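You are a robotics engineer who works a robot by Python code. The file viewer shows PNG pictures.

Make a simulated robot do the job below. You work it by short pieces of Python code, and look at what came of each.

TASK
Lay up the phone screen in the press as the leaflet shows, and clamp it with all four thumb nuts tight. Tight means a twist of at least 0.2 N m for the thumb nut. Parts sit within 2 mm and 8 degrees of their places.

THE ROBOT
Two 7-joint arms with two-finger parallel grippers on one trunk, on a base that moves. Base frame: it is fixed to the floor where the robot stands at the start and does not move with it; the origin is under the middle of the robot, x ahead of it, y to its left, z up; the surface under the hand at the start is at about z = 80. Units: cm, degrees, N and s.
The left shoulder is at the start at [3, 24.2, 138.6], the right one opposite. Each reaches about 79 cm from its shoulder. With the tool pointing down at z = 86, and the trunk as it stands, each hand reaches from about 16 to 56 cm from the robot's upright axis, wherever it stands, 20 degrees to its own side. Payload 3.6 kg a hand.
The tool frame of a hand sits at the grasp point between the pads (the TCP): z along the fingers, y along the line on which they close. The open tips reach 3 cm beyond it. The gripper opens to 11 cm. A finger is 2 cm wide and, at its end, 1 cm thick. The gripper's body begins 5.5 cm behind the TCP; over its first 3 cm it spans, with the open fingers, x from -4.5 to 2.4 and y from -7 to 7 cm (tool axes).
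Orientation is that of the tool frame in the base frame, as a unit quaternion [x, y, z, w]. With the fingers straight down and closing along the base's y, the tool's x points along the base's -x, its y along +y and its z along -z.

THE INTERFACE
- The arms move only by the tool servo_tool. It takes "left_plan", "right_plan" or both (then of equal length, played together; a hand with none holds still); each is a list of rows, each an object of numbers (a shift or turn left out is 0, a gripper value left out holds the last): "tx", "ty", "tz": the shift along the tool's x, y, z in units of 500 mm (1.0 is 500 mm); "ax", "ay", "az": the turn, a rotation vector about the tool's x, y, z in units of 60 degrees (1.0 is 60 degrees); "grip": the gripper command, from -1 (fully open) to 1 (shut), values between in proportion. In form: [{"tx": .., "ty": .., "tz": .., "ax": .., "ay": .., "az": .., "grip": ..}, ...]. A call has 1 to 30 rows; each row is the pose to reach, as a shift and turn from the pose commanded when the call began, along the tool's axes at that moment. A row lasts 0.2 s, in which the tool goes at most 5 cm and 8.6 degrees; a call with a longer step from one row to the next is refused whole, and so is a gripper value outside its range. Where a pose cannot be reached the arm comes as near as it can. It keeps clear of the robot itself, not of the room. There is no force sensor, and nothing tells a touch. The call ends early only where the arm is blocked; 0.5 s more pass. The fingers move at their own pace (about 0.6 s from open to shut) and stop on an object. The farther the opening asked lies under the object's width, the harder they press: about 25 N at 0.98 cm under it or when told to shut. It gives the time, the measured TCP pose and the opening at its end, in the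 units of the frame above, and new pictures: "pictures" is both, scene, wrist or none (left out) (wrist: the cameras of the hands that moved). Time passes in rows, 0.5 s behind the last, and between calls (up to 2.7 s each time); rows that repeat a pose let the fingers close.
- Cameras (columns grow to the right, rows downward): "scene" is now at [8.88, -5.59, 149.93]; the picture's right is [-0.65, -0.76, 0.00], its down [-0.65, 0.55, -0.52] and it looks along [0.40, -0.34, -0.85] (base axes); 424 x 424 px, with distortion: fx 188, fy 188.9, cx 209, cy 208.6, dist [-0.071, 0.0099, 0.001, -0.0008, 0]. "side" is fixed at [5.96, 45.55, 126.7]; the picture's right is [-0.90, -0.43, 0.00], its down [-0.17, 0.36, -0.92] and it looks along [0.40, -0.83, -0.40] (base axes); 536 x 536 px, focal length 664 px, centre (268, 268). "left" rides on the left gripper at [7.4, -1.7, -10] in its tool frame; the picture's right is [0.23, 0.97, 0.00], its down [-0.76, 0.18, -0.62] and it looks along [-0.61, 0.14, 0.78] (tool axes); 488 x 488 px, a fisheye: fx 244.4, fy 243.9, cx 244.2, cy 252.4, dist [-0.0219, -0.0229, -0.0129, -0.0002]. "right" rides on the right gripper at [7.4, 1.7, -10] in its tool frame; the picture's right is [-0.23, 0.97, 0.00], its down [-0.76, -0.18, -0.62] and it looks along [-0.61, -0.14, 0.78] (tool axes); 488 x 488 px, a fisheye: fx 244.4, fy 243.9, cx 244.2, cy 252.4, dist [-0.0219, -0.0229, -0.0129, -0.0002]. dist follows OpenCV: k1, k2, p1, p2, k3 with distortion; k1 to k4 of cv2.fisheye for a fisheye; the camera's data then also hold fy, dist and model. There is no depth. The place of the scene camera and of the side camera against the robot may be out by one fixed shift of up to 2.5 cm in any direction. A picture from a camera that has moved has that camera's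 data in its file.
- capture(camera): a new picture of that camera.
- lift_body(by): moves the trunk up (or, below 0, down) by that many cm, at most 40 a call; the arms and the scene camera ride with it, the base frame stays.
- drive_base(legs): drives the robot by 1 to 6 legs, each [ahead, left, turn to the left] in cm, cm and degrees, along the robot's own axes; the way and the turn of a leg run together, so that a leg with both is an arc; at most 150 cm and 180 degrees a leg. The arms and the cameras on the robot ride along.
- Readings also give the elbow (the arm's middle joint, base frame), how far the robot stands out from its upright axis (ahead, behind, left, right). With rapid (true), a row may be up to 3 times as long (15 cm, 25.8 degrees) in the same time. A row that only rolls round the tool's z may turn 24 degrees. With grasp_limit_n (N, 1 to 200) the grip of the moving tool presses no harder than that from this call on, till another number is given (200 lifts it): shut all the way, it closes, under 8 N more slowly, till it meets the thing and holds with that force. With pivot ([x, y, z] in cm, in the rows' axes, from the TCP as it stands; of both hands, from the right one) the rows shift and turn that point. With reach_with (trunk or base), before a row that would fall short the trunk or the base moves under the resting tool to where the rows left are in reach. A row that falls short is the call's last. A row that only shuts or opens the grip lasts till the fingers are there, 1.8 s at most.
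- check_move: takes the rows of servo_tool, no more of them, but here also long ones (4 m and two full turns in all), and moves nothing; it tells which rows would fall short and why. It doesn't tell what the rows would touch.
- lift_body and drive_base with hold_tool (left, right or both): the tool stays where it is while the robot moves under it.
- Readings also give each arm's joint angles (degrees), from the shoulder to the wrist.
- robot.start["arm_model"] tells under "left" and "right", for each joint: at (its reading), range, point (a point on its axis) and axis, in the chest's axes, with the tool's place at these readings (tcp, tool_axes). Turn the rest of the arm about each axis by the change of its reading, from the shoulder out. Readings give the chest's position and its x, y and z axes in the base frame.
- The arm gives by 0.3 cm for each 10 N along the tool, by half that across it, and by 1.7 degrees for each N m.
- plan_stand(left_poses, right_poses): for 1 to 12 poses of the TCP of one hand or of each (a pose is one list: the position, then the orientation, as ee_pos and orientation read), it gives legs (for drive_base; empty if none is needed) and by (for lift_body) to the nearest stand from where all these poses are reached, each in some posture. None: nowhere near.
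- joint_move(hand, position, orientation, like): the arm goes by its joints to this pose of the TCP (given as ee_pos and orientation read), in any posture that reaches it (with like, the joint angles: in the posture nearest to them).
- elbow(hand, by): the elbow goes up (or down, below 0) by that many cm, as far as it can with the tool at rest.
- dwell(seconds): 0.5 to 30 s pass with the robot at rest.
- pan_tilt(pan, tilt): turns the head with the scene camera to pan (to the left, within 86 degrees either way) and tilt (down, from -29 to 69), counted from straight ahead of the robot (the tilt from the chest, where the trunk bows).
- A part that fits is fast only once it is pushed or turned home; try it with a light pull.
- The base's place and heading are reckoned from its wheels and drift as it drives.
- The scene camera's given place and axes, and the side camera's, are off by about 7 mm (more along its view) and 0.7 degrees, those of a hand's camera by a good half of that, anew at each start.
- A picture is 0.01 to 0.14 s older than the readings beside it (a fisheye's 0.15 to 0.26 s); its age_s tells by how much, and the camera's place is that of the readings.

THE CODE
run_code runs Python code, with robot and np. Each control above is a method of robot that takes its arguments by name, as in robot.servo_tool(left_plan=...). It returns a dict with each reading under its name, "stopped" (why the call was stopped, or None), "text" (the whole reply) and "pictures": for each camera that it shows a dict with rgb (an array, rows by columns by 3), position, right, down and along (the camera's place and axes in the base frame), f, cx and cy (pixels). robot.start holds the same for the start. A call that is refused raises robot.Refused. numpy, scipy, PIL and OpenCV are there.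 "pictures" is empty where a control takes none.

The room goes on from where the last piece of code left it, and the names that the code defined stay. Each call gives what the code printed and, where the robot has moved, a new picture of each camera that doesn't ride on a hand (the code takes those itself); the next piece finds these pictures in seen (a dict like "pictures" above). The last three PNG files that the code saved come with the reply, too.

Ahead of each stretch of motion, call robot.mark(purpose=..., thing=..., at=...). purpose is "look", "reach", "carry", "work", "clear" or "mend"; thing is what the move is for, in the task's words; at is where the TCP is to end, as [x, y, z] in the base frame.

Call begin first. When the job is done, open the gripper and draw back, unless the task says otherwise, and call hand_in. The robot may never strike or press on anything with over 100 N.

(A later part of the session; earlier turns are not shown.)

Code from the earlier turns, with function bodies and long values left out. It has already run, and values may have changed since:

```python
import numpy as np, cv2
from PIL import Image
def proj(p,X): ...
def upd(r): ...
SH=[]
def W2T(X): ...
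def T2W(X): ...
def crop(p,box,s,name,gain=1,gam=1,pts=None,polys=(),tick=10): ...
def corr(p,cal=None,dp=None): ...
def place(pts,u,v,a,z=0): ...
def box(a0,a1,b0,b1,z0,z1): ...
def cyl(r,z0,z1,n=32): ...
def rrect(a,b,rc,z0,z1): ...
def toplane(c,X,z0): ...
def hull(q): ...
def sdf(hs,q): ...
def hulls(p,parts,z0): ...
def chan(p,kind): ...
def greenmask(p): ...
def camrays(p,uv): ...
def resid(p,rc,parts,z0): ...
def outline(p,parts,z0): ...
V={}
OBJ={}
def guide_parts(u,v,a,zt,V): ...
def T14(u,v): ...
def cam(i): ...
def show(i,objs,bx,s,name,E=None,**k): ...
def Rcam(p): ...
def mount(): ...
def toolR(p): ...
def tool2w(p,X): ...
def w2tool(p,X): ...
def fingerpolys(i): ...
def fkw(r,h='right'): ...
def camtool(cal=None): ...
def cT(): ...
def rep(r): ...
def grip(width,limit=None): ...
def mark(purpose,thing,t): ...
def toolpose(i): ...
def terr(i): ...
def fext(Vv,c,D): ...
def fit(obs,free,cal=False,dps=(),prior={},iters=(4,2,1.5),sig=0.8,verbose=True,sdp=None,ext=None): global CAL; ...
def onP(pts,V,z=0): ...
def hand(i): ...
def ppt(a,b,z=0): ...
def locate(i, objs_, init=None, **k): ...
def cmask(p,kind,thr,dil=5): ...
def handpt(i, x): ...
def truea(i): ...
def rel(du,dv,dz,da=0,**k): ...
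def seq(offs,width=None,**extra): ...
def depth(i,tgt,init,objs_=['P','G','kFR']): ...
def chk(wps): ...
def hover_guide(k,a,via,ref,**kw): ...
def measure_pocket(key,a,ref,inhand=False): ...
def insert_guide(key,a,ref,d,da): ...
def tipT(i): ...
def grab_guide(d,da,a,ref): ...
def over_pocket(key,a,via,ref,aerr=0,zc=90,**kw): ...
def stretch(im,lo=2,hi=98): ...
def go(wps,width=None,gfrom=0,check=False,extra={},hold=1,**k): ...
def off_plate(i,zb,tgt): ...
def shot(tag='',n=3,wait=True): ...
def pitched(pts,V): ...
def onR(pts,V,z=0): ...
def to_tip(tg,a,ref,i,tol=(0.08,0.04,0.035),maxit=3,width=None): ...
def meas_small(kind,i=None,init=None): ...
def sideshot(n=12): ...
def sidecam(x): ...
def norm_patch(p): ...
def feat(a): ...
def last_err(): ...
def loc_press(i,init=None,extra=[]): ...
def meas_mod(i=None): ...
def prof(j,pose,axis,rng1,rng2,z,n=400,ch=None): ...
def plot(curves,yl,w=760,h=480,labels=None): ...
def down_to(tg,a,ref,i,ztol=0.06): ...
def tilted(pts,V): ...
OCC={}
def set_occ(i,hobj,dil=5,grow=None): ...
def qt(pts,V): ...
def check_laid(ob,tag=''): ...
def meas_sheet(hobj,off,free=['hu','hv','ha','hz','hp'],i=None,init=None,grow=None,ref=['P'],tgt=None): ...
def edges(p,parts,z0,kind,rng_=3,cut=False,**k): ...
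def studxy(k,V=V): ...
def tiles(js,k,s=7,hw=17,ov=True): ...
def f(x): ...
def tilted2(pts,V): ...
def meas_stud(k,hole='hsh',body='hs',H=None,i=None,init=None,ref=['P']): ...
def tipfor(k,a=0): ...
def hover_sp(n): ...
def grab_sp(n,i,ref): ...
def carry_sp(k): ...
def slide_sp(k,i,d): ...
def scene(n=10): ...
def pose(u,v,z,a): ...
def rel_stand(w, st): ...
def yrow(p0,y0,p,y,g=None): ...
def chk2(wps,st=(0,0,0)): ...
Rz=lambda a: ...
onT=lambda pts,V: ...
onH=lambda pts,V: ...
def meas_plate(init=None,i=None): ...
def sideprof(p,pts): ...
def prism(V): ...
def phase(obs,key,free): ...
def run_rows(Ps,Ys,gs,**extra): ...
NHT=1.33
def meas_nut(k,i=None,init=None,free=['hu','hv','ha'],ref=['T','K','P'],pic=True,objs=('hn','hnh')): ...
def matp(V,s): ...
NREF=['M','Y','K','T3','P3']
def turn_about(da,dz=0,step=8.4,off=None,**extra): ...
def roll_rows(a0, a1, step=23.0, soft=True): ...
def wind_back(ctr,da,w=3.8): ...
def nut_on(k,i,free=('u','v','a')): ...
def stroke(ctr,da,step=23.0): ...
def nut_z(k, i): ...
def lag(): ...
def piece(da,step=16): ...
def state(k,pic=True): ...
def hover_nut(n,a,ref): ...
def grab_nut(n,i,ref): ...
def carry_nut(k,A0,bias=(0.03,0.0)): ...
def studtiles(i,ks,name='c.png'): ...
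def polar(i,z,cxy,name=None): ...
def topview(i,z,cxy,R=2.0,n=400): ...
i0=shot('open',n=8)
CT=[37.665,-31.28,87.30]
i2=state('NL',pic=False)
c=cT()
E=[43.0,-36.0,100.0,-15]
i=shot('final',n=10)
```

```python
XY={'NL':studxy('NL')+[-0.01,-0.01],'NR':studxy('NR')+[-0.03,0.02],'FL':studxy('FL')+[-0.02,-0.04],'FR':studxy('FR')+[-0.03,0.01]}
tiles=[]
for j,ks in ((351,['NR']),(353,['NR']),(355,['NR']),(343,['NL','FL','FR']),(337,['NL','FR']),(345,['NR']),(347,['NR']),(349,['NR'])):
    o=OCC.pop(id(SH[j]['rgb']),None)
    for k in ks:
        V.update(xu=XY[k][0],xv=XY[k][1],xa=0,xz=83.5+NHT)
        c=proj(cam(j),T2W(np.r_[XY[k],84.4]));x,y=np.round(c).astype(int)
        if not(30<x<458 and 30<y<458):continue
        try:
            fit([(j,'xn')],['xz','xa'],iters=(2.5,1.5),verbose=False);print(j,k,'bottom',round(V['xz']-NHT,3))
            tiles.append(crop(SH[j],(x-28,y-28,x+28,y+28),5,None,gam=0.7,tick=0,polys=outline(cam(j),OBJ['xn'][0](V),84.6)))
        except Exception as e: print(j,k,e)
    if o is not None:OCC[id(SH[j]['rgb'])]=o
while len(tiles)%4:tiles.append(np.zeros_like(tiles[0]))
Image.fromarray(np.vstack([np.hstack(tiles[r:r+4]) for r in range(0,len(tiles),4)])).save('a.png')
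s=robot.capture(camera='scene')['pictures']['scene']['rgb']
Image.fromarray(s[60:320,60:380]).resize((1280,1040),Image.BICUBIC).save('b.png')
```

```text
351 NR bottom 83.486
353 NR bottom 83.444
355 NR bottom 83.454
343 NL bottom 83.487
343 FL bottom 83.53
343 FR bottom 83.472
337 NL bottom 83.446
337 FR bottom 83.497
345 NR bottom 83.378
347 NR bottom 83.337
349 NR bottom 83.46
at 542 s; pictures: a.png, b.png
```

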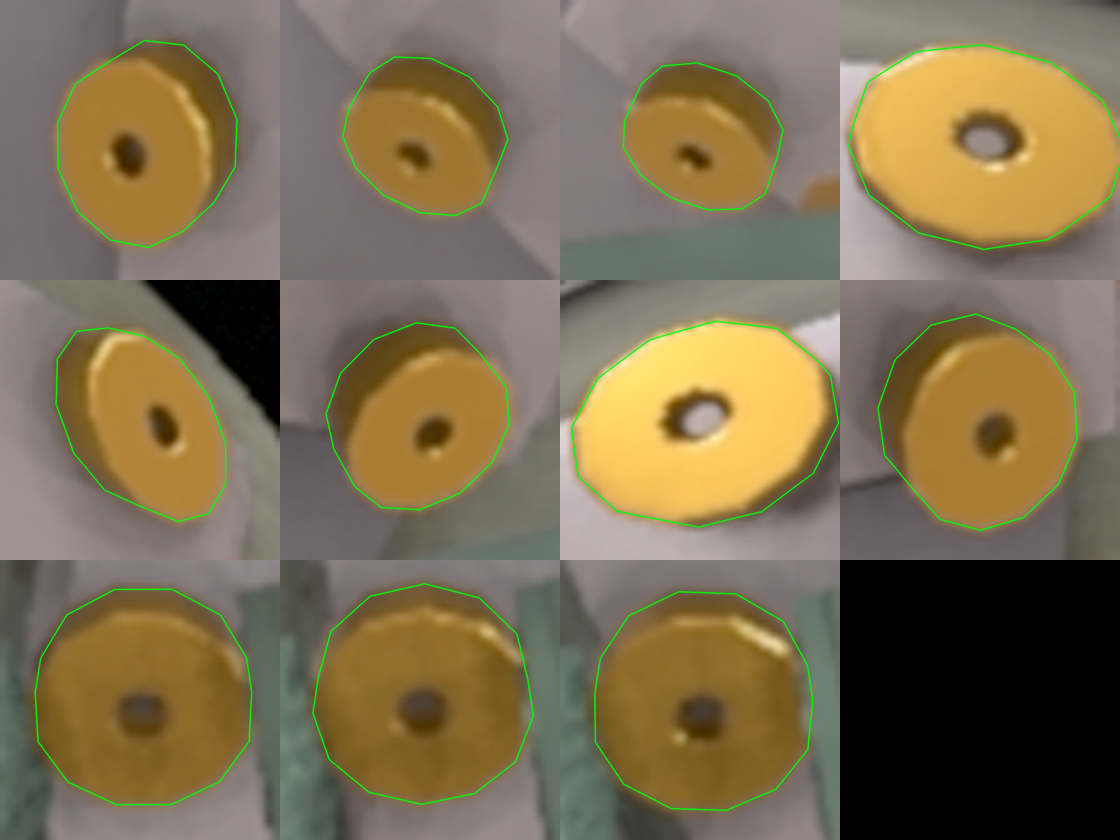

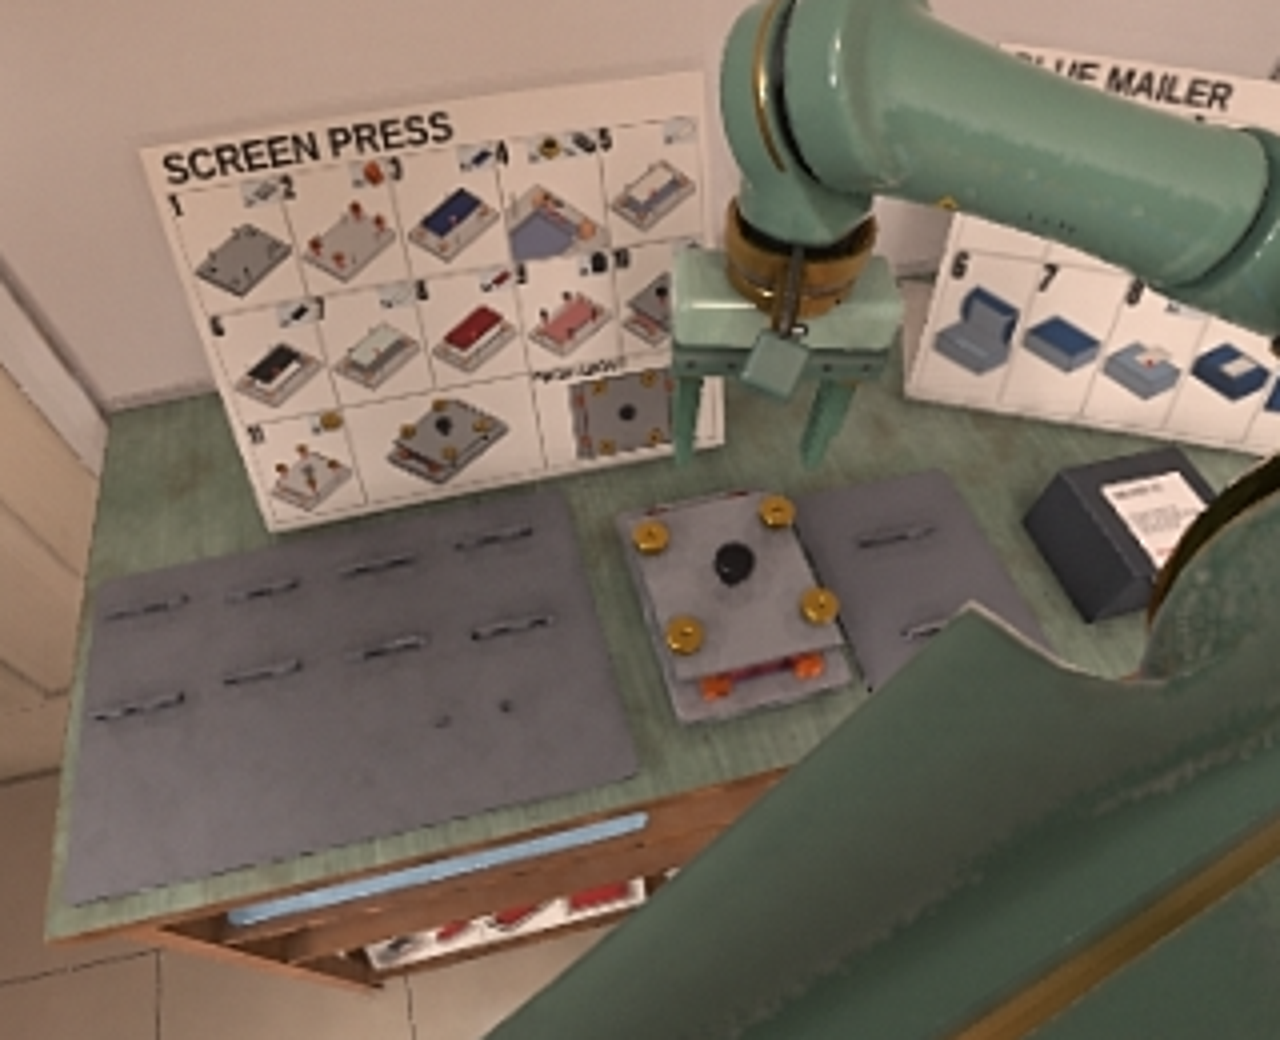

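Request:
hand_in()

```text
Handed in.
```

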